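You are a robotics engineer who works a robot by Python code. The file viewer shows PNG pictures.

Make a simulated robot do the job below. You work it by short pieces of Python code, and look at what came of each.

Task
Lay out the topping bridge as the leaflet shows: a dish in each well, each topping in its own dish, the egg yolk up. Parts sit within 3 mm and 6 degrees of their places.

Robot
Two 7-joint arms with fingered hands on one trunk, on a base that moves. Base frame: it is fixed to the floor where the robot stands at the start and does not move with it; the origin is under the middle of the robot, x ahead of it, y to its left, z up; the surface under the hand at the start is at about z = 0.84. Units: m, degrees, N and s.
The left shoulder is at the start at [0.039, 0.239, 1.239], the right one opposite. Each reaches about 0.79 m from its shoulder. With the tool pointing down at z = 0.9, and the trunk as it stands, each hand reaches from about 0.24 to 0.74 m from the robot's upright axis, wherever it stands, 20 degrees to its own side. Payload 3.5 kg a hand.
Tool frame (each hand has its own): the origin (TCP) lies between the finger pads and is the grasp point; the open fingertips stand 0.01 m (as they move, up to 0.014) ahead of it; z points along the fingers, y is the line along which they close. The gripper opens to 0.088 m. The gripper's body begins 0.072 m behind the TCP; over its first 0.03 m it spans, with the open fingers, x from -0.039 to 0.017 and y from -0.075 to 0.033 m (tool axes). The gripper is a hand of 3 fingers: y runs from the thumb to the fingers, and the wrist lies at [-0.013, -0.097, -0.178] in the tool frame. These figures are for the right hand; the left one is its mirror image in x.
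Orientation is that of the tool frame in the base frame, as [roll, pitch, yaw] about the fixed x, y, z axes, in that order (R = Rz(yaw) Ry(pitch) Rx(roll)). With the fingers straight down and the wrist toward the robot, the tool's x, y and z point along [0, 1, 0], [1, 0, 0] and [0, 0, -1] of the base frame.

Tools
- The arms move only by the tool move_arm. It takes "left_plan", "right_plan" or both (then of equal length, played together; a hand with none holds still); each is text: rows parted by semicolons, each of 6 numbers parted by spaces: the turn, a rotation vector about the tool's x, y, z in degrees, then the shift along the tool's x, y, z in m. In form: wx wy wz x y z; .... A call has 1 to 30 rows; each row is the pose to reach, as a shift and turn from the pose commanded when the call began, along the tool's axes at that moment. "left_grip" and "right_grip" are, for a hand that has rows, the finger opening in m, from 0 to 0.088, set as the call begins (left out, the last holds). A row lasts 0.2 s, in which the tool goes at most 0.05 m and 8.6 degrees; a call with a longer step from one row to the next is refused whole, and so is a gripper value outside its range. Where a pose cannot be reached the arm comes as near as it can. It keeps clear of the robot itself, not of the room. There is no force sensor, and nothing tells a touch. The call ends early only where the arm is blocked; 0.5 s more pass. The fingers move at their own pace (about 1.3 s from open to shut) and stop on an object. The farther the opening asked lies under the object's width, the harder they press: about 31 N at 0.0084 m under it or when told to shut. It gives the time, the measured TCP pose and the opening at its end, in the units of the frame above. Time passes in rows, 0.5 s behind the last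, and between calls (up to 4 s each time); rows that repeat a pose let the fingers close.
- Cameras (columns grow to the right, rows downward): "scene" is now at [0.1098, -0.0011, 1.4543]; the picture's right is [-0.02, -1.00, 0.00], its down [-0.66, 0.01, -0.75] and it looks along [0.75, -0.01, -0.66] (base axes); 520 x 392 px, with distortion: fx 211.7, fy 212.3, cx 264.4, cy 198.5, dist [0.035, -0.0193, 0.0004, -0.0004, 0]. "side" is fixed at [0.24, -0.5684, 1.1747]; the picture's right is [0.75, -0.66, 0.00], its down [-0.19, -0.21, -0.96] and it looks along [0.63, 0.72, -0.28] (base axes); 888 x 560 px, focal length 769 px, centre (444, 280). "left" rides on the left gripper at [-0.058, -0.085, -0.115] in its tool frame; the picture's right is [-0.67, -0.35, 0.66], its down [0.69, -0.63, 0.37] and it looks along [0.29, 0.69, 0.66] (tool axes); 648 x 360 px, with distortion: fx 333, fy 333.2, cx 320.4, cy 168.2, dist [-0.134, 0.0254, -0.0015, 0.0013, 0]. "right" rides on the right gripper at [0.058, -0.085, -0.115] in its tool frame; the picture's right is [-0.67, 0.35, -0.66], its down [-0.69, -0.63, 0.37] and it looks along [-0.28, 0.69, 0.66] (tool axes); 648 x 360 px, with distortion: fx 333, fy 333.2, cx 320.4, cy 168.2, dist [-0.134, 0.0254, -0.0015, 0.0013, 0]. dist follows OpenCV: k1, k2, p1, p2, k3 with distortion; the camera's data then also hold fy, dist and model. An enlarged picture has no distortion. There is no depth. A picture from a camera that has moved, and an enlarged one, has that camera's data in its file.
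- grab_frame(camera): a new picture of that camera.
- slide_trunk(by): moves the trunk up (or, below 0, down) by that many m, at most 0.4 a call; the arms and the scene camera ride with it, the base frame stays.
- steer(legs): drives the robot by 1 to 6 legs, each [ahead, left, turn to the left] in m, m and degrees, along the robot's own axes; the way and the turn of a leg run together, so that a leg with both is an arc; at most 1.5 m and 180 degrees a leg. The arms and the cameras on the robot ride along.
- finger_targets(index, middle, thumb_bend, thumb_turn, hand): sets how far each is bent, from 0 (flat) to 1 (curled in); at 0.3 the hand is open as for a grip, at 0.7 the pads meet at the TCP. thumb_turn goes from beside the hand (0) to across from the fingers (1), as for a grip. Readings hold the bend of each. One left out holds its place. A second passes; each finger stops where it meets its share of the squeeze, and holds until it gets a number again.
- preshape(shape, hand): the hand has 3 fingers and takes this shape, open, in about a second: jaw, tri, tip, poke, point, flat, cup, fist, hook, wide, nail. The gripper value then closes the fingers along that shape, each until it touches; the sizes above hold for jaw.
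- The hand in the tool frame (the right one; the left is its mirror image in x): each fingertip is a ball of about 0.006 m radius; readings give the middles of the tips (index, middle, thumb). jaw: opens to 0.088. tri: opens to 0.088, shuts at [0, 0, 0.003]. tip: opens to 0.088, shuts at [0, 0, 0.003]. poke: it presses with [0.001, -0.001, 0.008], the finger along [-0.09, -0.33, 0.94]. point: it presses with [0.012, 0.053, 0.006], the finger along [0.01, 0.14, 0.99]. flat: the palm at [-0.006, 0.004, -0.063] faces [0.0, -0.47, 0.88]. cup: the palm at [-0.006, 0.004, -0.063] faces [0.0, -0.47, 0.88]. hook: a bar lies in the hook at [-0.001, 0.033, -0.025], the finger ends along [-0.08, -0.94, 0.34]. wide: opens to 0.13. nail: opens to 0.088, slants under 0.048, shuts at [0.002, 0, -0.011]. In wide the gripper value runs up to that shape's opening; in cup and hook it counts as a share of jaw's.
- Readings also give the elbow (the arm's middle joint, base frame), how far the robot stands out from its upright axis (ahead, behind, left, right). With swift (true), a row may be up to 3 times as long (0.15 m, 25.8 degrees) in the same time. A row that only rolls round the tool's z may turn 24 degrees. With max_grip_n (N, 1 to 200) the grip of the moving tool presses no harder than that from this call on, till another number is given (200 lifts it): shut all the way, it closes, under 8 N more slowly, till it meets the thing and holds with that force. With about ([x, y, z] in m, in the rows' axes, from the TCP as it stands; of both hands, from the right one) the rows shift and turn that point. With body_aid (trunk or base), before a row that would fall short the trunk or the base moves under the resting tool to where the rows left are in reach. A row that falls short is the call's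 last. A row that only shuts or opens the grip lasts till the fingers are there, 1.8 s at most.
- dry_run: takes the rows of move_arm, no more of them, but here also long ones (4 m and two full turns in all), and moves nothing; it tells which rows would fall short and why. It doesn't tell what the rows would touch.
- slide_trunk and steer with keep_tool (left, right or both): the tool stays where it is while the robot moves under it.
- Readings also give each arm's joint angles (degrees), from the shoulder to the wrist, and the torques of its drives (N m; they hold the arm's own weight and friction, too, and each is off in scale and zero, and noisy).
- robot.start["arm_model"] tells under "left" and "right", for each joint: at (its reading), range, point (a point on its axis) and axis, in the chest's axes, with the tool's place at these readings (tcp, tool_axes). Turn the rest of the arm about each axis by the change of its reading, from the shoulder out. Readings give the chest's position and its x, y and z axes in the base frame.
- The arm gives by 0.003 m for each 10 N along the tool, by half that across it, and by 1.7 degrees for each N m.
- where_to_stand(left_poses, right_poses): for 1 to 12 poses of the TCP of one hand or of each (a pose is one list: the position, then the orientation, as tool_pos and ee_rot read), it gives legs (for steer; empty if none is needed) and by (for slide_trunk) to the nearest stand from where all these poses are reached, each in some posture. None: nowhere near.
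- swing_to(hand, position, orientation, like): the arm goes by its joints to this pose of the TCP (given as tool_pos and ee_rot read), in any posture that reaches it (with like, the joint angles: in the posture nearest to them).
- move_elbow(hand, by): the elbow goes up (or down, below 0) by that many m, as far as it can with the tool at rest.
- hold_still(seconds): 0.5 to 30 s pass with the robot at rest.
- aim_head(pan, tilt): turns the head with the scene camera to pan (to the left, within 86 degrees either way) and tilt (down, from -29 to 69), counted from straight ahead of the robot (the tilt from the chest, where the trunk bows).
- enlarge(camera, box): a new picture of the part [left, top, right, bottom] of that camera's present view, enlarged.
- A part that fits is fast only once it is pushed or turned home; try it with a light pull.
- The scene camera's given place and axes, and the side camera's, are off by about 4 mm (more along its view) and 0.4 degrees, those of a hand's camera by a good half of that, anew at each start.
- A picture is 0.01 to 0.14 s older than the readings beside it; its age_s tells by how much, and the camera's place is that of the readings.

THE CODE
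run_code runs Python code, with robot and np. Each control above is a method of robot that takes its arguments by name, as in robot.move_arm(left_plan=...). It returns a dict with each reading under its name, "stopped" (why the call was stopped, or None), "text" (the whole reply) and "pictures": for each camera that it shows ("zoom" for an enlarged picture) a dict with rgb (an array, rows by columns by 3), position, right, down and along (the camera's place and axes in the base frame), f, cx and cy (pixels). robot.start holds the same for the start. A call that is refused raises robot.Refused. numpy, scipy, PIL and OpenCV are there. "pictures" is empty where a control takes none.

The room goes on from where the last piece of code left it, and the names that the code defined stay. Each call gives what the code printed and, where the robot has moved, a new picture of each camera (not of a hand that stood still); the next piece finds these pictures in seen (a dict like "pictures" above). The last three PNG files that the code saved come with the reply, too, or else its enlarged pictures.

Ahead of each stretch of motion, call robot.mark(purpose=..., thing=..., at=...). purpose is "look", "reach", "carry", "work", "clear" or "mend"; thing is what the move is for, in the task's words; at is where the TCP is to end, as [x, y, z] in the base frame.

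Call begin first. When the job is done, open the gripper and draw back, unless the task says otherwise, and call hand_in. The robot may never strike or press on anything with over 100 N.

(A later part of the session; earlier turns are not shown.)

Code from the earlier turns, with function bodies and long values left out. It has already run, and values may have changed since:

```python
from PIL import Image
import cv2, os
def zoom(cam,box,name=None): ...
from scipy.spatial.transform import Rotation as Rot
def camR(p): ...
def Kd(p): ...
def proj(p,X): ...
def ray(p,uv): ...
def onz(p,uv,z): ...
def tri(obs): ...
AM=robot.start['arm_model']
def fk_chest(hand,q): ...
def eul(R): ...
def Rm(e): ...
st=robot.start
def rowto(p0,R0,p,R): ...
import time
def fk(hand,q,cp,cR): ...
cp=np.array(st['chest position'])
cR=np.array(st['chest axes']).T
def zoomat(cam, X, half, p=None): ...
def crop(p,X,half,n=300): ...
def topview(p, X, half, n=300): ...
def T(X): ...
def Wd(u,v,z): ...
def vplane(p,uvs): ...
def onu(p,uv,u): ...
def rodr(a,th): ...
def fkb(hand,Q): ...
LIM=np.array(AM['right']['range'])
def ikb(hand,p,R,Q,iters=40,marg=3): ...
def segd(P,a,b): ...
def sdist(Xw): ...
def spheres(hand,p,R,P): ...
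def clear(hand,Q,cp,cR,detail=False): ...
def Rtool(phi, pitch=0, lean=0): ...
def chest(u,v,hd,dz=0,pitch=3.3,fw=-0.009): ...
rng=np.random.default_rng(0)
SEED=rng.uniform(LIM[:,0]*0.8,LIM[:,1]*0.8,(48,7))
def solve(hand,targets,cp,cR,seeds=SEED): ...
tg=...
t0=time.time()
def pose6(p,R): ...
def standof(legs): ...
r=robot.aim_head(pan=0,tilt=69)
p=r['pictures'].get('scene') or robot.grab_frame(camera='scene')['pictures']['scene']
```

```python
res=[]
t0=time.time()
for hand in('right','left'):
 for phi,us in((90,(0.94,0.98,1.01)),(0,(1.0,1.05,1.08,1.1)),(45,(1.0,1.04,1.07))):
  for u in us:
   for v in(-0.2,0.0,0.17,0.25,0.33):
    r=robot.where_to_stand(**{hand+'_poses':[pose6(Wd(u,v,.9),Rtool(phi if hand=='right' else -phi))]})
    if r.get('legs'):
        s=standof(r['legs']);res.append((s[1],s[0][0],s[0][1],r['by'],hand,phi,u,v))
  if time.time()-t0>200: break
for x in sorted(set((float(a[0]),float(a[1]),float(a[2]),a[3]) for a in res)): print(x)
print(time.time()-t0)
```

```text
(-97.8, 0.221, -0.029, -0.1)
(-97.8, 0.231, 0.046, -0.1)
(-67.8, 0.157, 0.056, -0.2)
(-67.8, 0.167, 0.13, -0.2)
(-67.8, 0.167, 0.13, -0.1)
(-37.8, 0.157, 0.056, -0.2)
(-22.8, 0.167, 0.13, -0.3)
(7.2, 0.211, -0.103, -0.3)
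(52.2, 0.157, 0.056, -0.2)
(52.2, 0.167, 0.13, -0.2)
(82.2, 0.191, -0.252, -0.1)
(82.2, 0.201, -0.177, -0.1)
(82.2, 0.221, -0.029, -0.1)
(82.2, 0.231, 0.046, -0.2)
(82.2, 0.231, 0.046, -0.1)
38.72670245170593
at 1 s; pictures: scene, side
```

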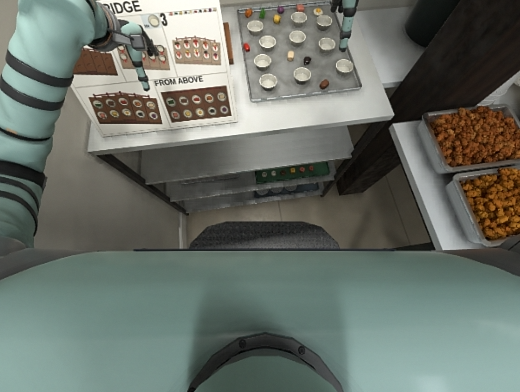

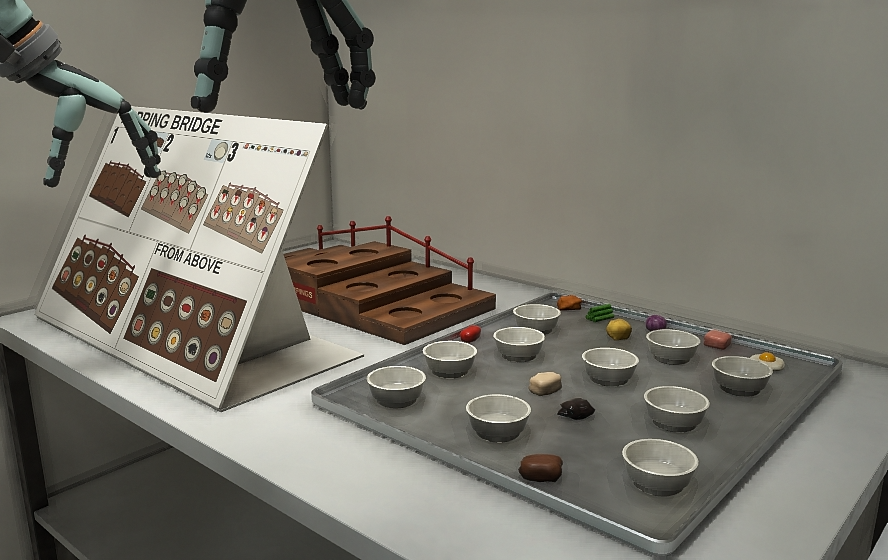

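```python
def sdist(Xw):
    X=T(Xw);u,v,z=X[...,0],X[...,1],X[...,2]
    P=np.stack([u,z],-1)
    d2=np.minimum(segd(P,(0.524,0.84),(0.68,1.107))-0.005,segd(P,(0.63,1.02),(0.675,0.845))-0.004)
    ins=(u<0.65)&(z>0.84)&((z-0.84)<(u-0.524)*0.267/0.156)
    d2=np.where(ins,-abs(d2),d2); dv=np.maximum(0.006-v,v-0.44)
    leaf=np.where((d2<0)&(dv<0),np.maximum(d2,dv),np.hypot(np.maximum(d2,0),np.maximum(dv,0)))
    def box(lo,hi):
        q=np.maximum(np.array(lo)-X,X-np.array(hi)); return np.linalg.norm(np.maximum(q,0),axis=-1)+np.minimum(q.max(-1),0)
    return dict(leaf=leaf,back=1.08-u,left=0.483-v,shelf=box((0.85,-0.6,1.385),(1.1,0.5,1.8)),table=box((0.478,-0.49,0),(1.1,0.49,0.84)),
      rtable=box((-1,-1.5,0),(0.46,-0.47,0.9)),pillar=box((0.46,-0.85,0),(0.72,-0.59,3)))
tg={'wF0':(Wd(.815,.36,.885),Rtool(60)),'wB0':(Wd(.893,.36,.885),Rtool(60)),'wF2':(Wd(.815,.2,.925),Rtool(60)),'wF4':(Wd(.815,.04,.885),Rtool(60)),'tB0':(Wd(.893,.36,.88),Rtool(0)),'tB1':(Wd(.893,.28,.9),Rtool(0)),'tB2':(Wd(.893,.2,.92),Rtool(0)),'tB4':(Wd(.893,.04,.88),Rtool(0)),
'org':(Wd(1.005,-.079,.852),Rtool(75)),'grn':(Wd(.995,-.132,.852),Rtool(72)),'red':(Wd(.829,-.052,.852),Rtool(108)),'pink':(Wd(1.007,-.282,.852),Rtool(0)),'egg':(Wd(.986,-.347,.85),Rtool(0)),'brn':(Wd(.627,-.29,.852),Rtool(55)),'blk':(Wd(.738,-.254,.852),Rtool(120)),'J':(Wd(.679,-.367,.86),Rtool(30)),'A':(Wd(.65,-.104,.86),Rtool(60)),'G':(Wd(.931,-.259,.86),Rtool(30))}
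SEED2=rng.uniform(LIM[:,0]*0.9,LIM[:,1]*0.9,(300,7))
cpp,cRR=chest(.24,-.12,90,0)
Q,c=solve('right',list(tg.values()),cpp,cRR,SEED2)
np.set_printoptions(linewidth=200,suppress=True)
for i,k in enumerate(tg):
    ok=c[i]>-0.5; q=Q[i][ok];cc=c[i][ok]
    print(k,ok.sum())
    if not ok.any(): continue
    P=fkb('right',q)[2];E=T(cpp+P[:,3]@cRR.T)
    for sg in(1,-1):
        m=np.where(np.sign(q[:,5])==sg)[0]
        if len(m)==0: continue
        m=m[np.argsort(E[m,2])]
        for j in m[np.unique(np.linspace(0,len(m)-1,4).astype(int))]: print('   ',q[j].round(0),E[j].round(2),round(cc[j],3))
```

```text
tB0 178
    [  41.   31.   38.   47.  125.   87. -149.] [0.63 0.12 1.06] -0.04
    [  43.   63.  -48.   47. -161.   82. -112.] [0.71 0.09 1.15] -0.011
    [  80.   32.  144.   47.   29.   36. -136.] [0.59 0.2  1.19] -0.026
    [  80.   60. -144.   47.  -86.   47.  -91.] [0.68 0.15 1.23] 0.026
    [ 41.  31.  39.  47.  -5. -87.  82.] [0.62 0.12 1.06] -0.038
    [ 49.  24.  63.  47. -31. -78.  69.] [0.59 0.15 1.07] -0.05
    [ 66.  22. 105.  47. -76. -55.  55.] [0.57 0.19 1.13] -0.049
    [  79.   61. -140.   47.  116.  -49.  115.] [0.68 0.15 1.23] 0.027
tB1 168
    [  26.   27.   41.   76.  125.  104. -165.] [0.62 0.05 1.01] -0.062
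    [  24.   78.  -37.   76. -161.   89. -105.] [ 0.76 -0.    1.17] 0.026
    [  64.   86. -101.   77. -134.   66.  -83.] [0.75 0.05 1.26] 0.057
    [  89.   78. -144.   76. -115.   49.  -71.] [0.72 0.09 1.3 ] 0.053
    [  28.   24.   46.   76.    4. -101.   75.] [0.61 0.06 1.01] -0.052
    [ 40.  15.  66.  77. -18. -89.  57.] [0.56 0.11 1.02] -0.05
    [ 19.  73. -26.  75.  67. -93. 125.] [ 0.76 -0.01  1.15] 0.012
    [  89.   78. -144.   76.   90.  -49.  135.] [0.72 0.09 1.3 ] 0.053
tB2 184
    [   9.   31.   39.   94.  132.  117. -169.] [ 0.65 -0.04  0.99] -0.017
    [  -6.   85.  -13.   93. -161.   90. -101.] [ 0.78 -0.08  1.2 ] 0.054
    [  55.  101.  -94.   96. -141.   67.  -77.] [ 0.77 -0.02  1.29] 0.054
    [  95.   95. -144.   94. -135.   56.  -67.] [0.76 0.01 1.32] 0.054
    [  20.   20.   52.   95.   12. -110.   70.] [0.6  0.02 0.98] -0.057
    [ 37.  11.  73.  95. -11. -95.  45.] [0.54 0.09 1.  ] -0.054
    [ -6.  85. -12.  93.  72. -90. 131.] [ 0.78 -0.08  1.2 ] 0.053
    [  95.   95. -144.   94.   75.  -56.  143.] [0.76 0.01 1.32] 0.053
tB4 164
    [  7.   8.  72. 111. 136. 101. 166.] [ 0.55 -0.06  0.94] -0.016
    [ -14.   20.   51.  110.  149.  105. -169.] [ 0.61 -0.17  0.97] 0.05
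    [ -60.   92.   11.  107. -160.   63.  -71.] [ 0.77 -0.16  1.28] 0.063
    [ -62.  122.  -10.  107. -159.   41.  -28.] [ 0.76 -0.03  1.34] 0.048
    [   8.    8.   73.  111.   18. -101.   47.] [ 0.55 -0.06  0.94] -0.019
    [ 31.   5.  96. 111.   3. -90.  18.] [0.52 0.06 0.97] -0.054
    [-47.  67.  20. 108.  54. -82. 124.] [ 0.75 -0.23  1.18] 0.063
    [-58. 118. -12. 107.  45. -44. 169.] [ 0.76 -0.05  1.33] 0.045
org 194
    [ -11.   43.   89.   49. -161.  102.   70.] [ 0.71 -0.16  1.04] 0.03
    [ 18.  56. 144.  48. 124. 114.  35.] [ 0.74 -0.05  1.09] 0.008
    [  13.   88. -133.   49.   65.   78.   32.] [ 0.78 -0.08  1.2 ] 0.03
    [-28.  90. -61.  49.  35.  59.  45.] [ 0.78 -0.14  1.22] 0.03
    [  -5.   44.  100.   49.   72. -108.  -48.] [ 0.71 -0.13  1.04] 0.03
    [  18.   57.  144.   48.   20. -114.  -70.] [ 0.74 -0.05  1.09] 0.008
    [  17.   85. -144.   48.  -63.  -82. -103.] [ 0.78 -0.07  1.19] 0.03
    [ -27.   90.  -62.   49. -112.  -60. -104.] [ 0.78 -0.14  1.22] 0.03
grn 193
    [ -16.   40.   94.   52. -161.  104.   68.] [ 0.69 -0.18  1.04] 0.045
    [ -34.   43.   64.   51. -116.   82.   84.] [ 0.69 -0.24  1.08] 0.045
    [-54.  71.  -0.  50. -13.  51.  65.] [ 0.75 -0.24  1.2 ] 0.045
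    [-43.  86. -45.  51.  34.  59.  42.] [ 0.77 -0.18  1.23] 0.045
    [  -8.   42.  107.   51.   73. -112.  -48.] [ 0.7  -0.15  1.04] 0.045
    [  10.   54.  144.   51.   30. -120.  -66.] [ 0.73 -0.08  1.07] 0.031
    [  10.   84. -143.   51.  -55.  -88. -103.] [ 0.78 -0.09  1.19] 0.045
    [ -42.   87.  -47.   51. -113.  -60. -106.] [ 0.77 -0.18  1.23] 0.045
red 143
    [ -4.  16.  92.  94. 155. 161.  16.] [ 0.59 -0.13  0.96] 0.05
    [  43.  105. -144.   92.   48.   65.   -7.] [ 0.78 -0.07  1.29] 0.05
    [136. 116. 131.  86.  39.  57.   1.] [ 0.77 -0.11  1.3 ] 0.05
    [-63. 103. -27.  92.  42.  53.   3.] [ 0.78 -0.13  1.3 ] 0.05
    [  -4.   16.   92.   94.  118. -161.  -21.] [ 0.59 -0.13  0.96] 0.05
    [-50.  38.  43.  92. 121. -76. -56.] [ 0.65 -0.31  1.11] 0.05
    [  43.  105. -144.   92.  -97.  -65. -152.] [ 0.78 -0.07  1.29] 0.05
    [ -63.  103.  -27.   92. -110.  -53. -149.] [ 0.78 -0.13  1.3 ] 0.05
pink 169
    [ -2.  35. 129.  69. 161.  83. 118.] [ 0.67 -0.13  1.01] 0.021
    [  6.  44. 144.  68. 148.  83. 105.] [ 0.7  -0.1   1.03] 0.021
    [162. 131.  73.  56. 106.  40.  71.] [ 0.76 -0.14  1.22] 0.021
    [-63.  86. -36.  68. 104.  22.  52.] [ 0.76 -0.21  1.26] 0.021
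    [-12.  29. 114.  69.  40. -80.  -2.] [ 0.65 -0.18  1.  ] 0.021
    [  6.  44. 144.  68.  15. -83. -28.] [ 0.7  -0.1   1.03] 0.021
    [   5.   87. -140.   68.  -41.  -52.  -84.] [ 0.78 -0.11  1.2 ] 0.021
    [ -63.   86.  -36.   68.  -64.  -22. -116.] [ 0.76 -0.21  1.26] 0.021
egg 156
    [ -7.  38. 141.  63. 161.  85. 107.] [ 0.68 -0.16  1.02] 0.042
    [ -30.   24.   99.   64. -161.   71.  142.] [ 0.62 -0.27  1.03] 0.042
    [147. 138.  85.  48.  99.  46.  72.] [ 0.75 -0.18  1.21] 0.042
    [-63.  81. -43.  64.  93.  31.  58.] [ 0.75 -0.24  1.25] 0.042
    [-16.  30. 123.  64.  43. -81. -12.] [ 0.65 -0.2   1.01] 0.042
    [ -6.  40. 144.  63.  27. -85. -26.] [ 0.69 -0.16  1.02] 0.042
    [  -7.   80. -141.   63.  -33.  -63.  -77.] [ 0.77 -0.14  1.17] 0.042
    [ -63.   81.  -43.   64.  -71.  -31. -106.] [ 0.75 -0.24  1.25] 0.042
brn 53
    [ -10.   68. -138.  115.   58.  147.  -68.] [ 0.75 -0.16  1.12] 0.05
    [ -11.   69. -136.  115.   59.  145.  -67.] [ 0.75 -0.16  1.12] 0.05
    [131. 141.  94. 106.  69. 104. -45.] [ 0.73 -0.22  1.22] 0.05
    [-63.  76. -68. 116.  70.  94. -47.] [ 0.74 -0.26  1.24] 0.05
    [  -6.  -17.  144.  115.  127. -156.  -21.] [ 0.41 -0.16  0.95] 0.05
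    [  -9.  -20.  139.  115.  122. -145.  -27.] [ 0.39 -0.17  0.96] 0.05
    [ -18.   73. -126.  116.  -19. -134. -142.] [ 0.76 -0.18  1.14] 0.05
    [ 112.  144.  117.  107.  -61.  -90. -167.] [ 0.71 -0.25  1.25] 0.05
blk 95
    [ -41.    5.   82.   94. -161.  146.   10.] [ 0.51 -0.31  1.02] 0.05
    [167. 129.  61.  83.  43.  93. -48.] [ 0.77 -0.13  1.23] 0.05
    [-47.  94. -75.  93.  37.  80. -41.] [ 0.77 -0.17  1.27] 0.05
    [105. 134. 144.  84.  19.  71. -26.] [ 0.74 -0.21  1.28] 0.05
    [ -36.    4.   89.   94.  144. -161.  -42.] [ 0.51 -0.29  1.01] 0.05
    [ -37.    4.   88.   94.  142. -159.  -43.] [ 0.51 -0.3   1.01] 0.05
    [ -53.    8.   68.   93.  132. -123.  -67.] [ 0.51 -0.35  1.07] 0.05
    [ 105.  134.  144.   84. -122.  -71. -167.] [ 0.74 -0.21  1.28] 0.05
J 63
    [ -18.  -14.  137.  105. -161.  122.   70.] [ 0.42 -0.22  0.97] 0.058
    [ -15.   64. -141.  105.   75.  148.  -33.] [ 0.74 -0.18  1.11] 0.058
    [ -42.   75. -102.  106.   78.  116.  -25.] [ 0.75 -0.23  1.19] 0.058
    [-63.  75. -74. 106.  79.  99. -22.] [ 0.73 -0.27  1.24] 0.058
    [ -13.   -9.  144.  105.  103. -131.  -24.] [ 0.45 -0.2   0.95] 0.058
    [ -17.  -13.  138.  105.  103. -123.  -26.] [ 0.42 -0.21  0.96] 0.058
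    [ -24.   70. -126.  105.   -5. -133. -111.] [ 0.75 -0.2   1.14] 0.058
    [ -63.   75.  -74.  106.  -40.  -99. -141.] [ 0.73 -0.27  1.24] 0.058
A 84
    [ 23. -18. 139. 138. 159. 150.  36.] [ 0.4  -0.02  0.95] 0.058
    [ -63.  -17.   40.  138. -142.   62.  130.] [ 0.37 -0.34  1.08] 0.058
    [-22.  98. -87. 139.  97.  89. -55.] [ 0.78 -0.13  1.26] 0.058
    [109. 128. 144. 132.  97.  72. -54.] [ 0.75 -0.18  1.29] 0.058
    [  21.  -20.  137.  138.  101. -146.  -22.] [ 0.39 -0.03  0.95] 0.059
    [-60. -20.  43. 138.  73. -66. -18.] [ 0.36 -0.33  1.07] 0.058
    [  27.   92. -144.  138.  -24. -105. -168.] [ 0.78 -0.06  1.23] 0.058
    [109. 128. 144. 132. -44. -72. 166.] [ 0.75 -0.18  1.29] 0.058
G 154
    [ -1.  28. 133.  83. 161. 114.  75.] [ 0.64 -0.13  0.98] 0.058
    [  6.  37. 144.  82. 146. 118.  62.] [ 0.67 -0.1   1.  ] 0.044
    [166. 128.  64.  73.  97.  72.  31.] [ 0.77 -0.13  1.24] 0.058
    [-63.  93. -50.  83.  91.  56.  26.] [ 0.77 -0.19  1.28] 0.058
    [ -10.   22.  120.   83.   66. -107.  -22.] [ 0.61 -0.17  0.98] 0.058
    [   6.   37.  144.   82.   45. -118.  -39.] [ 0.67 -0.1   1.  ] 0.044
    [   6.   89. -144.   82.  -34.  -83. -104.] [ 0.78 -0.1   1.21] 0.058
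    [ -63.   93.  -50.   83.  -59.  -56. -124.] [ 0.77 -0.19  1.28] 0.058
at 1 s; pictures: none, as the robot has not moved
```

```python
for i,k in enumerate(tg):
    ok=c[i]>-0.5; q=Q[i][ok];cc=c[i][ok]
    P=fkb('right',q)[2];E=T(cpp+P[:,3]@cRR.T)
    s=f'{k:5s}'
    for sg in(1,-1):
        m=np.where((np.sign(q[:,5])==sg)&(q[:,1]<110))[0]
        if len(m)==0: s+=' none';continue
        j=m[np.argmin(abs(q[m,2]+80))]
        s+=f' | {q[j].round(0)} {E[j].round(2)} {cc[j]:.3f}'
    print(s)
```

```text
wF0   | [  48.   84.  -79.   78. -132.   33. -123.] [0.76 0.03 1.23] 0.044 | [ 48.  84. -78.  78.  65. -33.  74.] [0.76 0.03 1.23] 0.044
wB0   | [  48.   80.  -80.   57.  -96.   25. -159.] [0.75 0.04 1.21] 0.048 | [ 49.  80. -81.  57.  98. -25.  34.] [0.75 0.05 1.21] 0.049
wF2   | [ -46.  100.    9.  107. -149.   32. -108.] [ 0.78 -0.11  1.29] 0.035 | [-46. 100.   9. 107.  48. -32.  88.] [ 0.78 -0.11  1.29] 0.035
wF4   | [ -63.   59.   27.  117. -147.   35. -148.] [ 0.72 -0.29  1.21] 0.055 | [-60.  54.  29. 117.  55. -39.  43.] [ 0.7  -0.3   1.18] 0.055
tB0   | [  56.   67.  -80.   47. -138.   72. -101.] [0.72 0.1  1.18] 0.022 | [ 54.  67. -76.  47.  81. -73. 119.] [0.72 0.1  1.18] 0.019
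tB1   | [  49.   86.  -80.   77. -141.   73.  -89.] [0.76 0.03 1.24] 0.057 | [ 47.  86. -76.  77.  79. -74. 132.] [0.76 0.03 1.23] 0.057
tB2   | [  43.  101.  -80.   95. -142.   69.  -79.] [ 0.77 -0.03  1.28] 0.054 | [ 43. 101. -80.  95.  75. -69. 138.] [ 0.77 -0.03  1.28] 0.053
tB4   | [ -63.   97.   10.  107. -159.   59.  -65.] [ 0.78 -0.14  1.29] 0.062 | [-63.  97.  10. 107.  53. -59. 147.] [ 0.78 -0.14  1.29] 0.062
org   | [-17.  91. -80.  49.  44.  64.  40.] [ 0.78 -0.13  1.22] 0.030 | [ -11.   91.  -89.   49.  -96.  -66. -106.] [ 0.78 -0.12  1.22] 0.030
grn   | [-25.  90. -79.  52.  50.  68.  34.] [ 0.78 -0.15  1.22] 0.045 | [ -20.   90.  -87.   52.  -89.  -70. -108.] [ 0.78 -0.14  1.22] 0.045
red   | [-16. 107. -80.  94.  46.  59.  -3.] [ 0.78 -0.1   1.3 ] 0.050 | [ -25.  107.  -70.   93. -103.  -58. -151.] [ 0.78 -0.1   1.3 ] 0.050
pink  | [-36.  93. -79.  69. 107.  35.  60.] [ 0.78 -0.16  1.25] 0.021 | [-30.  93. -88.  69. -54. -38. -99.] [ 0.78 -0.15  1.24] 0.021
egg   | [-40.  86. -84.  64. 102.  45.  62.] [ 0.77 -0.19  1.23] 0.042 | [-42.  86. -79.  64. -56. -44. -96.] [ 0.77 -0.19  1.23] 0.042
brn   | [-60.  77. -73. 116.  70.  97. -48.] [ 0.74 -0.26  1.24] 0.050 | [ -51.   78.  -83.  116.  -47. -103. -165.] [ 0.75 -0.24  1.22] 0.050
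blk   | [-46.  95. -76.  94.  37.  80. -41.] [ 0.77 -0.17  1.26] 0.050 | [ -63.   14.   54.   93.  133. -104.  -79.] [ 0.53 -0.38  1.12] 0.050
J     | [-58.  75. -80. 106.  79. 103. -23.] [ 0.74 -0.26  1.23] 0.058 | [ -58.   75.  -80.  106.  -37. -103. -138.] [ 0.74 -0.26  1.23] 0.058
A     | [-22.  98. -87. 139.  97.  89. -55.] [ 0.78 -0.13  1.26] 0.058 | [-54.  95. -50. 139. -33. -80. 169.] [ 0.77 -0.16  1.27] 0.058
G     | [-41.  96. -79.  84.  93.  64.  26.] [ 0.78 -0.16  1.26] 0.058 | [ -45.   95.  -75.   83.  -53.  -63. -120.] [ 0.78 -0.16  1.27] 0.058
at 1 s; pictures: none, as the robot has not moved
```

```python
cur=r0=robot.grab_frame(camera='scene')
print(list(cur.keys()))
last=dict(st)
def jpath(hand,q0,q1,cp,cR,n=13,show=True):
    Qp=np.linspace(q0,q1,n);p,R,P,A=fkb(hand,Qp);pw=cp+p@cR.T;D=clear(hand,Qp,cp,cR,True)
    if show:
        for i in range(n):
            k=min(D,key=lambda k:D[k][i]); print(T(pw[i]).round(3),'elb',T(cp+cR@P[i,3]).round(2),'zaxis',T((cR@R[i])[:,2]).round(2),k,D[k][i].round(3),'leaf',D['leaf'][i].round(3))
    return pw,cR@R,D
ql=np.array(st['left_joint angles'])
Qs,cs=solve('left',[(np.array([0.28,0.22,0.84]),Rm([180,0,90]))],cp,cR,SEED2)
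q=Qs[0][cs[0]>-0.5];q=q[q[:,5]<0];q=q[np.argsort(q[:,1])]
print(q[::8].round(0))
qt=q[np.argmin(abs(q[:,1]-8))];print(qt)
pw,Rw,D=jpath('left',ql,qt,cp,cR)
```

```text
['stopped', 'text', 'taken', 'pictures']
[[ -27.  -20.    1.  135.   23.  -83.    1.]
 [ -27.  -20.    1.  135.   23.  -83.    1.]
 [ -27.  -20.    1.  135.   23.  -83.    1.]
 [ -27.  -13.   -3.  135.   23.  -83.    9.]
 [ -25.    5.  -10.  135.   23.  -84.   29.]
 [ -23.   15.  -15.  136.   23.  -84.   40.]
 [ -19.   29.  -22.  136.   23.  -85.   57.]
 [  -9.   46.  -35.  136.   23.  -86.   78.]
 [  -3.   53.  -43.  137.   23.  -86.   89.]
 [   5.   59.  -52.  137.   23.  -86.   99.]
 [  14.   64.  -63.  138.   23.  -87.  108.]
 [  47.   67. -101.  138.   22.  -89.  135.]
 [  43.   68.  -96.  138.   22.  -88.  131.]]
[-24.75406585   7.57176688 -11.59289759 135.53676293  22.65246125 -83.87790808  32.04460646]
[0.521 0.181 1.057] elb [0.27 0.4  1.08] zaxis [ 0.  0. -1.] left 0.029 leaf 0.09
[0.507 0.173 1.025] elb [0.25 0.39 1.06] zaxis [-0.01 -0.01 -1.  ] left 0.034 leaf 0.085
[0.492 0.167 0.995] elb [0.23 0.39 1.03] zaxis [-0.02 -0.02 -1.  ] left 0.04 leaf 0.082
[0.475 0.161 0.968] elb [0.21 0.38 1.01] zaxis [-0.03 -0.03 -1.  ] left 0.046 leaf 0.083
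[0.458 0.157 0.944] elb [0.18 0.37 0.99] zaxis [-0.04 -0.05 -1.  ] left 0.053 leaf 0.086
[0.439 0.153 0.923] elb [0.15 0.36 0.98] zaxis [-0.04 -0.06 -1.  ] left 0.061 leaf 0.091
[0.42  0.152 0.904] elb [0.12 0.35 0.97] zaxis [-0.04 -0.07 -1.  ] left 0.07 leaf 0.098
[0.402 0.151 0.888] elb [0.09 0.35 0.96] zaxis [-0.03 -0.07 -1.  ] left 0.08 leaf 0.106
[0.383 0.153 0.875] elb [0.06 0.33 0.95] zaxis [-0.03 -0.07 -1.  ] left 0.091 leaf 0.116
[0.364 0.156 0.863] elb [0.03 0.32 0.95] zaxis [-0.02 -0.07 -1.  ] table 0.096 leaf 0.127
[0.345 0.162 0.854] elb [0.   0.31 0.95] zaxis [-0.01 -0.05 -1.  ] table 0.104 leaf 0.139
[0.327 0.169 0.846] elb [-0.03  0.29  0.95] zaxis [-0.   -0.03 -1.  ] table 0.116 leaf 0.153
[0.308 0.179 0.84 ] elb [-0.06  0.28  0.96] zaxis [-0. -0. -1.] table 0.131 leaf 0.169
at 1 s; pictures: none, as the robot has not moved
```

```python
LOG=[]
def upd(r,show=True):
    for k,v in r.items():
        if k not in('pictures','text'): last[k]=v
    LOG.append({k:v for k,v in r.items() if k!='pictures'})
    if show: brief()
    return r
def brief():
    R=Rm(last['right_ee_rot']);y=T(R[:,1])
    print('t',last['time_s'],'stop',last['stopped'],'| TCP(uvz)',T(np.array(last['right_tool_pos'])).round(4),'phi %.1f'%np.degrees(np.arctan2(y[1],y[0])),'zax',T(R[:,2]).round(3),'w',last['right_width'],'| q',last['right_joint angles'],'elb',T(np.array(last['right_elbow'])).round(3),'chest z',last['chest position'][2])
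robot.mark(purpose='clear',thing='left arm, out of the way for turning',at=[0.28,0.22,0.84])
r=upd(robot.swing_to(hand='left',position=[0.28,0.22,0.84],orientation=[180,0,90],like=[float(x) for x in qt]))
print(r['text'])
```

```text
t 4.1 stop None | TCP(uvz) [ 0.4614 -0.2013  1.1487] phi -8.0 zax [-0.003  0.    -1.   ] w 0.0879 | q [101.2, 64.1, -81.6, 116.7, -135.6, 88.7, -126.7] elb [ 0.213 -0.443  1.349] chest z 1.238
time_s: 4.1
left_tool_pos: [0.2804, 0.219, 0.8392]
left_ee_rot: [179.9, 0.2, 89.8]
left_width: 0.0878
left_shape: jaw
left_bend: [0.3, 0.3, 0.3, 0.97]
left_fingertips: [[-0.0047, 0.0493, 0.0013], [0.0093, 0.0492, 0.0033], [0.0004, -0.0499, 0.0013]]
left_joint angles: [-23.8, 13.3, -14.1, 136.1, 23.1, -84.0, 38.3]
left_joint torques: [-0.19, -0.22, -0.29, 4.9, -0.15, 0.14, 0.21]
left_elbow: [-0.0915, 0.2977, 0.9623]
right_tool_pos: [0.4849, -0.1351, 1.1487]
right_ee_rot: [-179.8, 0.0, 90.0]
right_width: 0.0879
right_shape: jaw
right_bend: [0.3, 0.3, 0.3, 0.97]
right_fingertips: [[0.0051, 0.0489, 0.002], [-0.0087, 0.0497, 0.0029], [0.0003, -0.05, 0.0014]]
right_joint angles: [101.2, 64.1, -81.6, 116.7, -135.6, 88.7, -126.7]
right_joint torques: [14.19, 3.55, 6.19, -0.94, -0.26, -0.27, 0.0]
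right_elbow: [0.2722, -0.409, 1.3488]
trunk travel left (down, up): [-0.313, 0.142]
robot x, y, heading: [-0.0019, 0.0016, 0.2]
stands out: [0.549, 0.23, 0.355, 0.478]
chest position: [-0.0121, 0.0003, 1.238]
chest axes: [[0.9984, 0.0, -0.0563], [0.0, 1.0, 0.0001], [0.0563, -0.0001, 0.9984]]
head pan, tilt: [0.0, 68.7]
at 4 s; pictures: scene, left, side
```

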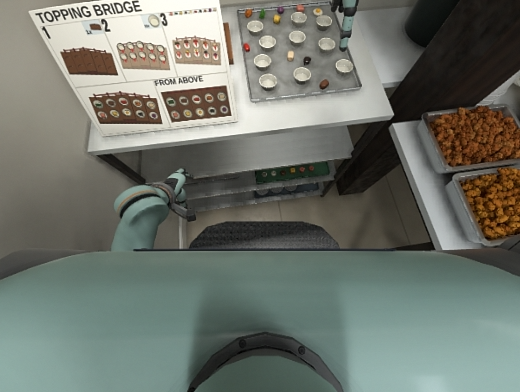

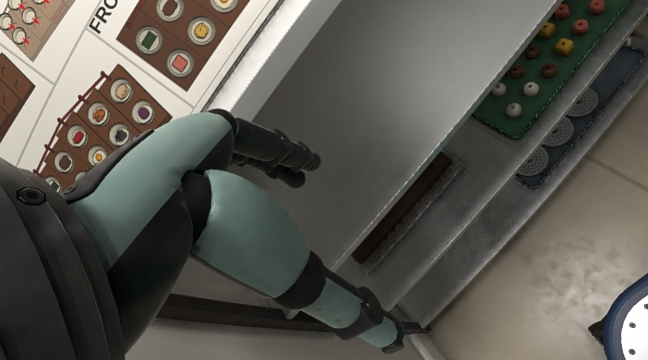

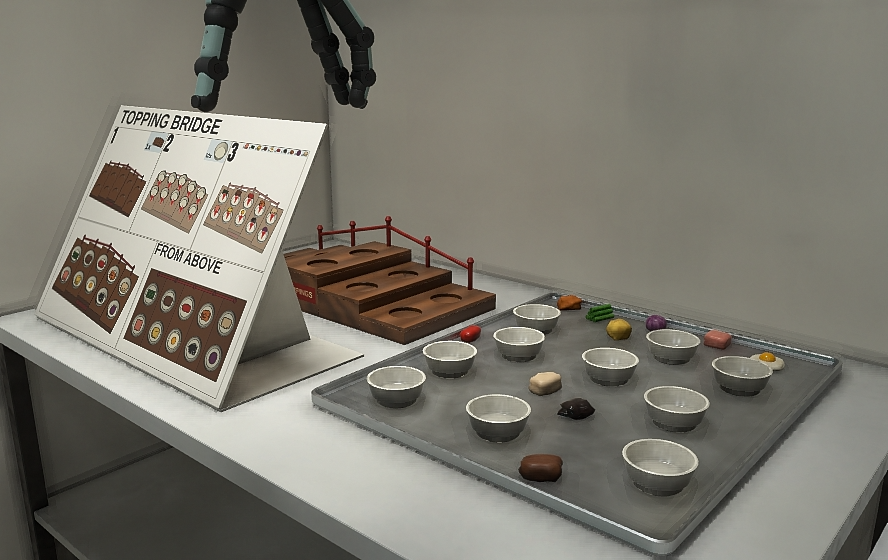

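```python
pl=seen['left']
for z in(0.05,0.15,0.25,0.3): print(z,onz(pl,[(590,329),(604,322),(618,293),(647,274),(604,355)],z).round(3)[:,:2].tolist())
LF=zoom('side',[115,260,260,395]); LFsc=zoom('scene',[155,75,240,130])
a=zoom('side',[100,100,335,260],'z1.png'); b=zoom('side',[40,225,150,345],'z2.png'); c_=zoom('left',[540,250,648,360],'z3.png')
LF3=zoom('side',[195,170,295,265]); LFp=b
SIDE0=robot.grab_frame(camera='side')['pictures']['side']
ZB=zoom('side',[275,205,505,350])
```

```text
0.05 [[0.212, 0.189], [0.208, 0.158], [0.236, 0.097], [0.233, 0.029], [0.16, 0.202]]
0.15 [[0.21, 0.186], [0.206, 0.158], [0.231, 0.104], [0.228, 0.044], [0.164, 0.198]]
0.25 [[0.208, 0.183], [0.205, 0.159], [0.227, 0.111], [0.224, 0.059], [0.167, 0.193]]
0.3 [[0.207, 0.182], [0.204, 0.159], [0.224, 0.115], [0.222, 0.066], [0.169, 0.191]]
at 4 s; pictures: z1.png, z2.png, z3.png
```

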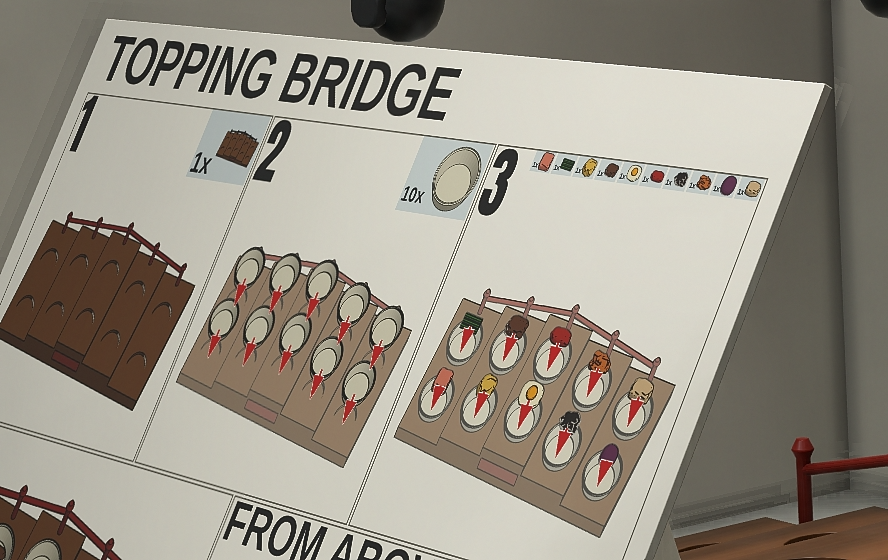

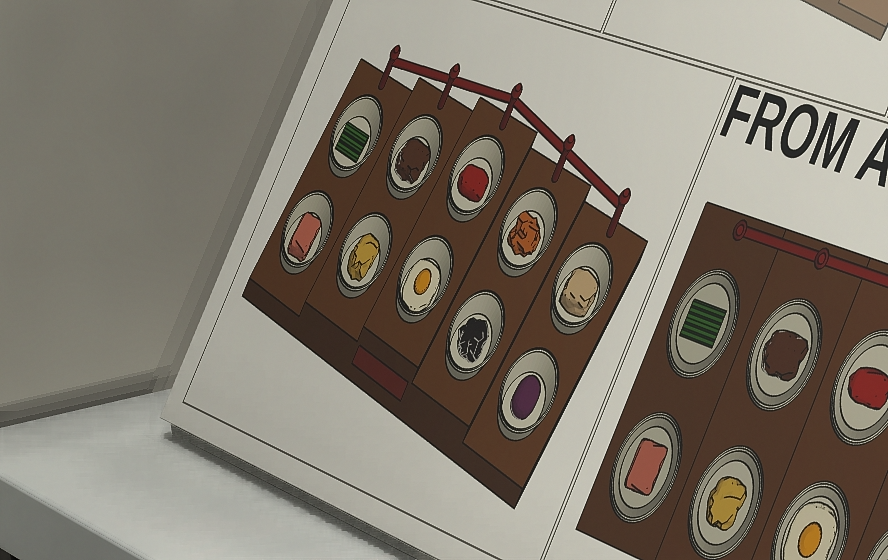

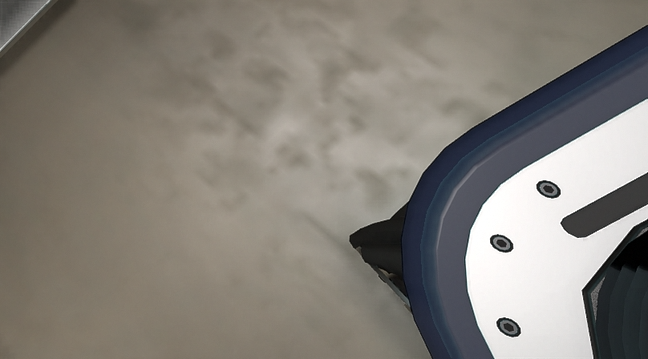

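```python
def leg_to(u,v,hd):
    x,y,h=last['robot x, y, heading'];d=Wd(u,v,0)[:2]-np.array([x,y]);hr=np.radians(h)
    d=np.array([[np.cos(hr),np.sin(hr)],[-np.sin(hr),np.cos(hr)]])@d
    th=np.radians(hd+8-h)
    Vm=np.eye(2) if abs(th)<1e-6 else np.array([[np.sin(th),-(1-np.cos(th))],[1-np.cos(th),np.sin(th)]])/th
    a=np.linalg.solve(Vm,d);return [round(float(a[0]),4),round(float(a[1]),4),round(float(np.degrees(th)),2)]
leg=leg_to(0.12,-0.125,90);print(leg)
robot.mark(purpose='reach',thing='stand beside the table for the dishes',at=list(Wd(0.255,0.36,1.148)))
r=upd(robot.steer(legs=[leg]))
print(r['text']);x,y,h=last['robot x, y, heading'];print(T(np.array([x,y,0])),h-8)
```

```text
[0.0094, -0.1988, 97.8]
t 8.6 stop None | TCP(uvz) [0.2477 0.3619 1.1489] phi 91.3 zax [ 0.    -0.003 -1.   ] w 0.0879 | q [101.2, 64.1, -81.6, 116.7, -135.6, 88.7, -126.7] elb [0.53  0.154 1.352] chest z 1.2368
time_s: 8.6
left_tool_pos: [-0.1236, 0.1329, 0.8409]
left_ee_rot: [179.9, 0.1, -170.9]
left_width: 0.0878
left_shape: jaw
left_bend: [0.3, 0.3, 0.3, 0.97]
left_fingertips: [[-0.0047, 0.0493, 0.0013], [0.0093, 0.0492, 0.0033], [0.0004, -0.0499, 0.0013]]
left_joint angles: [-23.9, 13.4, -14.1, 136.1, 23.1, -84.0, 38.3]
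left_joint torques: [0.19, -0.33, -0.34, 4.47, -0.21, 0.09, 0.23]
left_elbow: [-0.1391, -0.2449, 0.9624]
right_tool_pos: [0.1949, 0.3928, 1.1489]
right_ee_rot: [-179.8, 0.0, -170.7]
right_width: 0.0879
right_shape: jaw
right_bend: [0.3, 0.3, 0.3, 0.97]
right_fingertips: [[0.0051, 0.0489, 0.002], [-0.0087, 0.0497, 0.0029], [0.0003, -0.05, 0.0014]]
right_joint angles: [101.2, 64.1, -81.6, 116.7, -135.6, 88.7, -126.7]
right_joint torques: [13.74, 3.51, 6.23, -0.96, -0.21, -0.34, -0.05]
right_elbow: [0.5031, 0.2263, 1.3524]
trunk travel left (down, up): [-0.313, 0.142]
robot x, y, heading: [0.142, -0.1062, 99.3]
stands out: [0.549, 0.264, 0.355, 0.478]
chest position: [0.1429, -0.1185, 1.2368]
chest axes: [[-0.1618, 0.9852, -0.0563], [-0.9868, -0.1621, 0.0005], [-0.0087, 0.0556, 0.9984]]
head pan, tilt: [0.0, 68.7]
cut short: leg 1
[ 0.12583788 -0.12492905  0.        ] 91.3
at 9 s; pictures: scene, right, left, side
```

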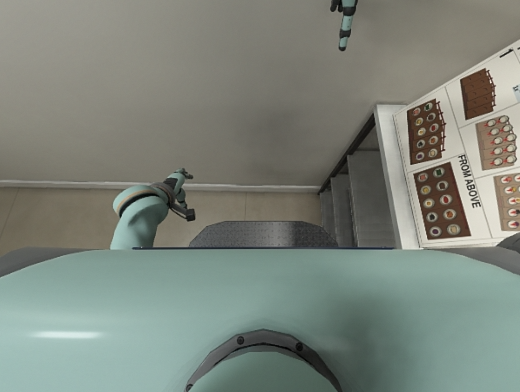

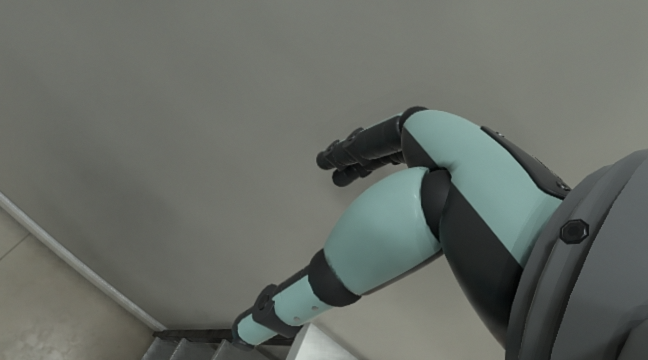

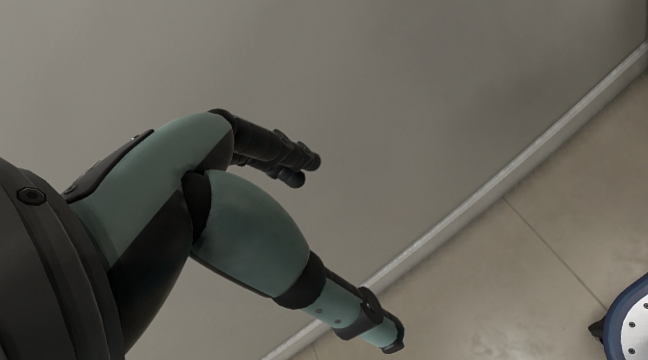

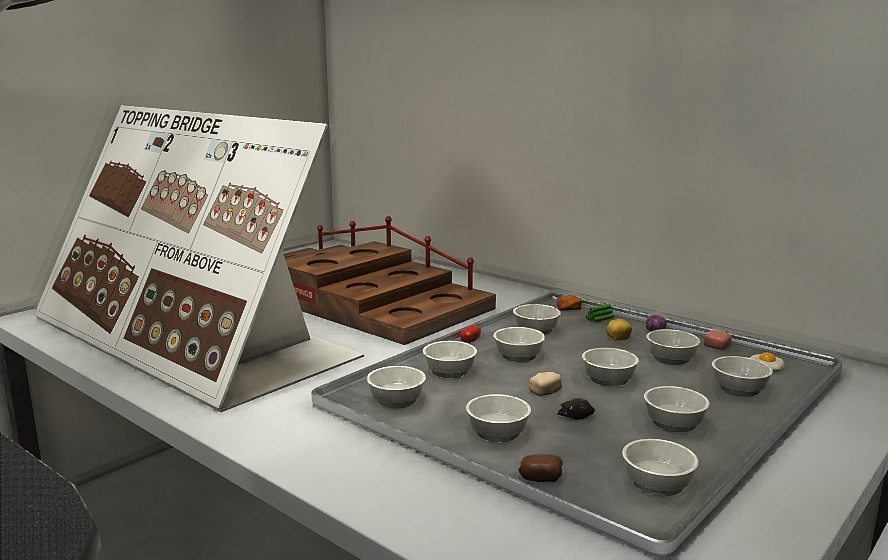

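```python
ps=seen['side'];psc=seen['scene']
for uv in[(0,433),(75,485),(98,530),(97,559)]:
    d=ray(ps,uv)[0]
    print(uv,[T(ps['position']+d*t).round(3).tolist() for t in(0.45,0.55,0.65,0.75)])
print('table edge',T(onz(psc,[(373,105),(401,248)],0.84)).round(4))
print('leaflet foot',T(onz(psc,[(393,113),(421,247)],0.842)).round(4))
print('wall foot',T(onz(psc,[(20,188),(310,192)],0.0)).round(4), 'leg',T(onz(psc,[(319,193)],0.0)).round(4))
for z in(0.7,0.8,0.9,1.0): print(z,T(onz(psc,[(189,247),(220,221),(305,221),(339,247)],z)).round(3)[:,:2].tolist())
print(LOG[-1].keys())
```

```text
(0, 433) [[0.275, -0.201, 0.993], [0.301, -0.114, 0.952], [0.326, -0.026, 0.912], [0.352, 0.062, 0.872]]
(75, 485) [[0.297, -0.225, 0.962], [0.328, -0.142, 0.915], [0.359, -0.059, 0.868], [0.39, 0.023, 0.821]]
(98, 530) [[0.3, -0.239, 0.941], [0.331, -0.159, 0.889], [0.363, -0.08, 0.837], [0.394, -0.0, 0.785]]
(97, 559) [[0.295, -0.245, 0.929], [0.325, -0.167, 0.875], [0.356, -0.089, 0.82], [0.386, -0.01, 0.765]]
table edge [[0.4684 0.4686 0.84  ]
 [0.4807 0.0083 0.84  ]]
leaflet foot [[0.5273 0.4362 0.842 ]
 [0.5318 0.0122 0.842 ]]
wall foot [[-1.6156  0.447   0.    ]
 [ 0.433   0.4656  0.    ]] leg [[0.4962 0.4596 0.    ]]
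0.7 [[-0.128, 0.008], [-0.034, 0.097], [0.258, 0.104], [0.366, 0.02]]
0.8 [[-0.093, 0.0], [-0.012, 0.076], [0.239, 0.082], [0.332, 0.01]]
0.9 [[-0.058, -0.008], [0.009, 0.056], [0.22, 0.061], [0.298, 0.0]]
1.0 [[-0.023, -0.017], [0.031, 0.035], [0.201, 0.039], [0.264, -0.01]]
dict_keys(['stopped', 'text', 'time_s', 'left_tool_pos', 'left_ee_rot', 'left_width', 'left_shape', 'left_bend', 'left_fingertips', 'left_joint angles', 'left_joint torques', 'left_elbow', 'right_tool_pos', 'right_ee_rot', 'right_width', 'right_shape', 'right_bend', 'right_fingertips', 'right_joint angles', 'right_joint torques', 'right_elbow', 'trunk travel left (down, up)', 'robot x, y, heading', 'stands out', 'chest position', 'chest axes', 'head pan, tilt', 'cut short'])
at 9 s; pictures: none, as the robot has not moved
```

```python
def chestnow(): return np.array(last['chest position']),np.array(last['chest axes']).T
cp,cR=chestnow()
qr=np.array(last['right_joint angles'])
tp=(Wd(0.62,-0.16,1.06),Rtool(56))
Qs,cs=solve('right',[tp],cp,cR,SEED2)
q=Qs[0][cs[0]>-0.5];q=q[q[:,5]<0];q=q[np.argsort(q[:,2])]
P=fkb('right',q)[2];E=T(cp+P[:,3]@cR.T)
for j in range(0,len(q),4):
    pw,Rw,D=jpath('right',qr,q[j],cp,cR,n=25,show=False)
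    dev=segd(pw,pw[0],pw[-1]).max()
    print(q[j].round(0),E[j].round(2),'dev %.2f'%dev,'minz %.2f'%pw[:,2].min(),{k:round(float(v.min()),3) for k,v in D.items() if v.min()<0.08})
```

```text
[  -9.  144. -127.  139.  -75.  -81. -139.] [ 0.56 -0.07  1.47] dev 0.23 minz 0.88 {'leaf': -0.011, 'left': 0.072, 'table': 0.049}
[ -30.  138. -113.  140.  -63.  -98. -133.] [ 0.59 -0.03  1.43] dev 0.23 minz 0.87 {'leaf': -0.001, 'left': 0.072, 'table': 0.039}
[ -63.  135.  -88.  140.  -45. -119. -123.] [0.61 0.   1.37] dev 0.23 minz 0.87 {'leaf': -0.012, 'left': 0.072, 'table': 0.036}
[ 163.   83.   60.  135.  -63.  -90. -140.] [ 0.59 -0.06  1.45] dev 0.66 minz 1.06 {'left': 0.072}
[-63.   1.  88. 140. 119. -97.  13.] [ 0.36 -0.38  1.12] dev 0.28 minz 1.01 {'leaf': -0.026, 'left': 0.072, 'table': 0.066}
[-63.   1.  88. 140. 119. -97.  13.] [ 0.36 -0.38  1.12] dev 0.28 minz 1.01 {'leaf': -0.026, 'left': 0.072, 'table': 0.066}
[-63.   1.  88. 140. 119. -97.  13.] [ 0.36 -0.38  1.12] dev 0.28 minz 1.01 {'leaf': -0.026, 'left': 0.072, 'table': 0.066}
[-63.   1.  88. 140. 119. -97.  13.] [ 0.36 -0.38  1.12] dev 0.28 minz 1.01 {'leaf': -0.026, 'left': 0.072, 'table': 0.066}
[-63.   1.  88. 140. 119. -97.  13.] [ 0.36 -0.38  1.12] dev 0.28 minz 1.01 {'leaf': -0.026, 'left': 0.072, 'table': 0.066}
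[ -59.    1.   91.  140.  121. -102.   16.] [ 0.36 -0.38  1.1 ] dev 0.29 minz 1.01 {'leaf': -0.026, 'left': 0.072, 'table': 0.065}
[ -52.    2.   97.  140.  124. -113.   20.] [ 0.37 -0.36  1.07] dev 0.30 minz 1.02 {'leaf': -0.025, 'left': 0.072, 'table': 0.063}
[ 102.   88.  102.  135.  -39. -128. -119.] [0.63 0.01 1.35] dev 0.64 minz 1.06 {'left': 0.072}
[ -41.    4.  105.  140.  133. -131.   31.] [ 0.39 -0.32  1.03] dev 0.34 minz 1.04 {'leaf': -0.024, 'left': 0.072, 'table': 0.062}
[  95.   87.  107.  135.  -35. -133. -116.] [0.64 0.02 1.34] dev 0.63 minz 1.06 {'left': 0.072}
[  90.   86.  110.  135.  -32. -137. -113.] [0.64 0.02 1.33] dev 0.63 minz 1.06 {'left': 0.072}
[ -33.    7.  111.  140.  144. -151.   44.] [ 0.41 -0.29  1.  ] dev 0.37 minz 1.05 {'leaf': -0.013, 'left': 0.072, 'table': 0.063}
[ -32.    7.  112.  140.  147. -154.   46.] [ 0.42 -0.28  1.  ] dev 0.38 minz 1.05 {'leaf': -0.011, 'left': 0.072, 'table': 0.063}
[ -30.    8.  113.  140.  152. -161.   52.] [ 0.42 -0.28  1.  ] dev 0.38 minz 1.05 {'leaf': -0.007, 'left': 0.072, 'table': 0.063}
[  74.   82.  121.  135.  -13. -157.  -96.] [0.64 0.03 1.29] dev 0.62 minz 1.06 {'left': 0.072}
[  71.   82.  122.  135.   -9. -161.  -92.] [0.64 0.03 1.28] dev 0.62 minz 1.06 {'left': 0.072}
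[  71.   82.  122.  135.   -9. -161.  -92.] [0.64 0.03 1.28] dev 0.62 minz 1.06 {'left': 0.072}
[  71.   82.  122.  135.   -9. -161.  -92.] [0.64 0.03 1.28] dev 0.62 minz 1.06 {'left': 0.072}
[  71.   82.  122.  135.   -9. -161.  -92.] [0.64 0.03 1.28] dev 0.62 minz 1.06 {'left': 0.072}
at 9 s; pictures: none, as the robot has not moved
```

```python
out=[]
for u,v,z in[(0.72,-0.16,1.05),(0.72,-0.16,1.12),(0.78,-0.16,1.08),(0.78,-0.14,1.15),(0.72,-0.25,1.08),(0.72,-0.25,1.15),(0.8,-0.2,1.12)]:
  for phi in(20,45,60):
    Qs,cs=solve('right',[(Wd(u,v,z),Rtool(phi))],cp,cR,SEED2[:200])
    q=Qs[0][cs[0]>-0.5];q=q[q[:,5]<0]
    best=None
    for qq in q:
        pw,Rw,D=jpath('right',qr,qq,cp,cR,n=25,show=False)
        dev=segd(pw,pw[0],pw[-1]).max();cl=min(v_.min() for v_ in D.values());sink=min(z,pw[0,2])-pw[:,2].min()
        s=min(cl-0.04,0.2-dev,0.05-sink)
        if best is None or s>best[0]: best=(s,qq,dev,cl,sink)
    if best: print(u,v,z,phi,'score %.3f'%best[0],best[1].round(0),'dev %.2f cl %.3f sink %.3f'%best[2:])
```

```text
0.72 -0.16 1.05 20 score -0.076 [ -51.   14.   87.  133.   92. -108.   54.] dev 0.28 cl -0.036 sink 0.032
0.72 -0.16 1.05 45 score -0.084 [-63.  16.  82. 125. 105. -88.  19.] dev 0.27 cl -0.044 sink 0.066
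0.72 -0.16 1.05 60 score -0.089 [-63.  19.  82. 119. 117. -91.   2.] dev 0.28 cl -0.049 sink 0.082
0.72 -0.16 1.12 20 score -0.071 [ -63.   22.   93.  132.  105. -108.   62.] dev 0.27 cl -0.011 sink 0.064
0.72 -0.16 1.12 45 score -0.089 [ -63.   22.   94.  124.  118. -102.   29.] dev 0.29 cl -0.026 sink 0.083
0.72 -0.16 1.12 60 score -0.104 [ -63.   24.   94.  118.  128. -104.   14.] dev 0.30 cl -0.033 sink 0.098
0.78 -0.16 1.08 20 score -0.081 [-60.  27.  84. 120.  93. -97.  52.] dev 0.28 cl -0.039 sink 0.063
0.78 -0.16 1.08 45 score -0.100 [-61.  28.  86. 111. 109. -92.  19.] dev 0.30 cl -0.056 sink 0.084
0.78 -0.16 1.08 60 score -0.113 [-63.  30.  85. 105. 121. -93.   1.] dev 0.31 cl -0.058 sink 0.105
0.78 -0.14 1.15 20 score -0.090 [ -63.   36.   93.  119.  105. -109.   62.] dev 0.29 cl -0.012 sink 0.078
0.78 -0.14 1.15 45 score -0.107 [ -63.   36.   94.  111.  117. -103.   30.] dev 0.31 cl -0.030 sink 0.096
0.78 -0.14 1.15 60 score -0.122 [ -63.   37.   94.  104.  127. -105.   14.] dev 0.32 cl -0.042 sink 0.112
0.72 -0.25 1.08 20 score -0.111 [-63.   9.  93. 124. 103. -98.  37.] dev 0.31 cl -0.044 sink 0.097
0.72 -0.25 1.08 45 score -0.136 [ -63.   12.   94.  114.  120. -100.    9.] dev 0.34 cl -0.054 sink 0.122
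0.72 -0.25 1.08 60 score -0.153 [ -63.   15.   94.  108.  131. -107.   -4.] dev 0.35 cl -0.057 sink 0.140
0.72 -0.25 1.15 20 score -0.136 [ -63.   17.  106.  122.  116. -115.   47.] dev 0.34 cl -0.026 sink 0.115
0.72 -0.25 1.15 45 score -0.158 [ -63.   19.  106.  112.  131. -116.   21.] dev 0.36 cl -0.046 sink 0.143
0.72 -0.25 1.15 60 score -0.173 [ -63.   22.  106.  105.  141. -122.   10.] dev 0.37 cl -0.047 sink 0.160
0.8 -0.2 1.12 20 score -0.116 [ -63.   29.   92.  111.  101. -100.   45.] dev 0.32 cl -0.044 sink 0.098
0.8 -0.2 1.12 45 score -0.138 [ -63.   31.   93.  102.  117. -100.   15.] dev 0.34 cl -0.054 sink 0.120
0.8 -0.2 1.12 60 score -0.155 [ -63.   34.   93.   94.  128. -105.    0.] dev 0.36 cl -0.053 sink 0.139
at 9 s; pictures: none, as the robot has not moved
```

```python
from scipy.optimize import minimize, differential_evolution
def evalswing(q0,q1,cp,cR,n=17):
    pw,Rw,D=jpath('right',q0,q1,cp,cR,n=n,show=False)
    dev=segd(pw,pw[0],pw[-1]).max();cl=min(v_.min() for v_ in D.values());sink=min(pw[-1,2],pw[0,2])-pw[:,2].min()
    return pw,Rw,dev,cl,sink
goalp=Wd(0.70,-0.14,1.05);goalR=Rtool(60)
def cost(q):
    pw,Rw,dev,cl,sink=evalswing(qr,q,cp,cR)
    ang=np.linalg.norm(Rot.from_matrix(Rw[-1].T@goalR).as_rotvec())
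    return np.linalg.norm(pw[-1]-goalp)+0.15*ang+10*max(0,dev-0.17)+10*max(0,0.05-cl)+10*max(0,sink-0.04)
bnds=[(-55,120),(10,110),(-130,130),(30,130),(-150,150),(-140,-35),(-150,150)]
for sd_ in range(4):
    rs=differential_evolution(cost,bnds,seed=sd_,maxiter=60,popsize=12,tol=1e-4,polish=False)
    pw,Rw,dev,cl,sink=evalswing(qr,rs.x,cp,cR);y=T(Rw[-1][:,1])
    print(rs.fun.round(3),rs.x.round(0),T(pw[-1]).round(3),'phi %.0f'%np.degrees(np.arctan2(y[1],y[0])),T(Rw[-1][:,2]).round(2),'dev %.2f cl %.3f sink %.3f'%(dev,cl,sink))
```

```text
0.403 [-33. 101.  29. 129.  91. -95. 102.] [0.58  0.204 1.052] phi 56 [ 0.11 -0.22 -0.97] dev 0.17 cl 0.051 sink 0.000
0.422 [ 109.  109. -123.  130.  100.  -91.   97.] [0.557 0.18  1.031] phi 55 [ 0.03 -0.45 -0.89] dev 0.15 cl 0.050 sink 0.000
0.41 [-39. 103.  33. 130.  99. -90. 108.] [0.549 0.186 1.036] phi 49 [-0.1  -0.27 -0.96] dev 0.17 cl 0.051 sink 0.000
0.419 [  80.  110.  -87.  129.  119. -110.   99.] [0.566 0.145 1.059] phi 49 [ 0.05 -0.63 -0.77] dev 0.17 cl 0.051 sink 0.000
at 9 s; pictures: none, as the robot has not moved
```

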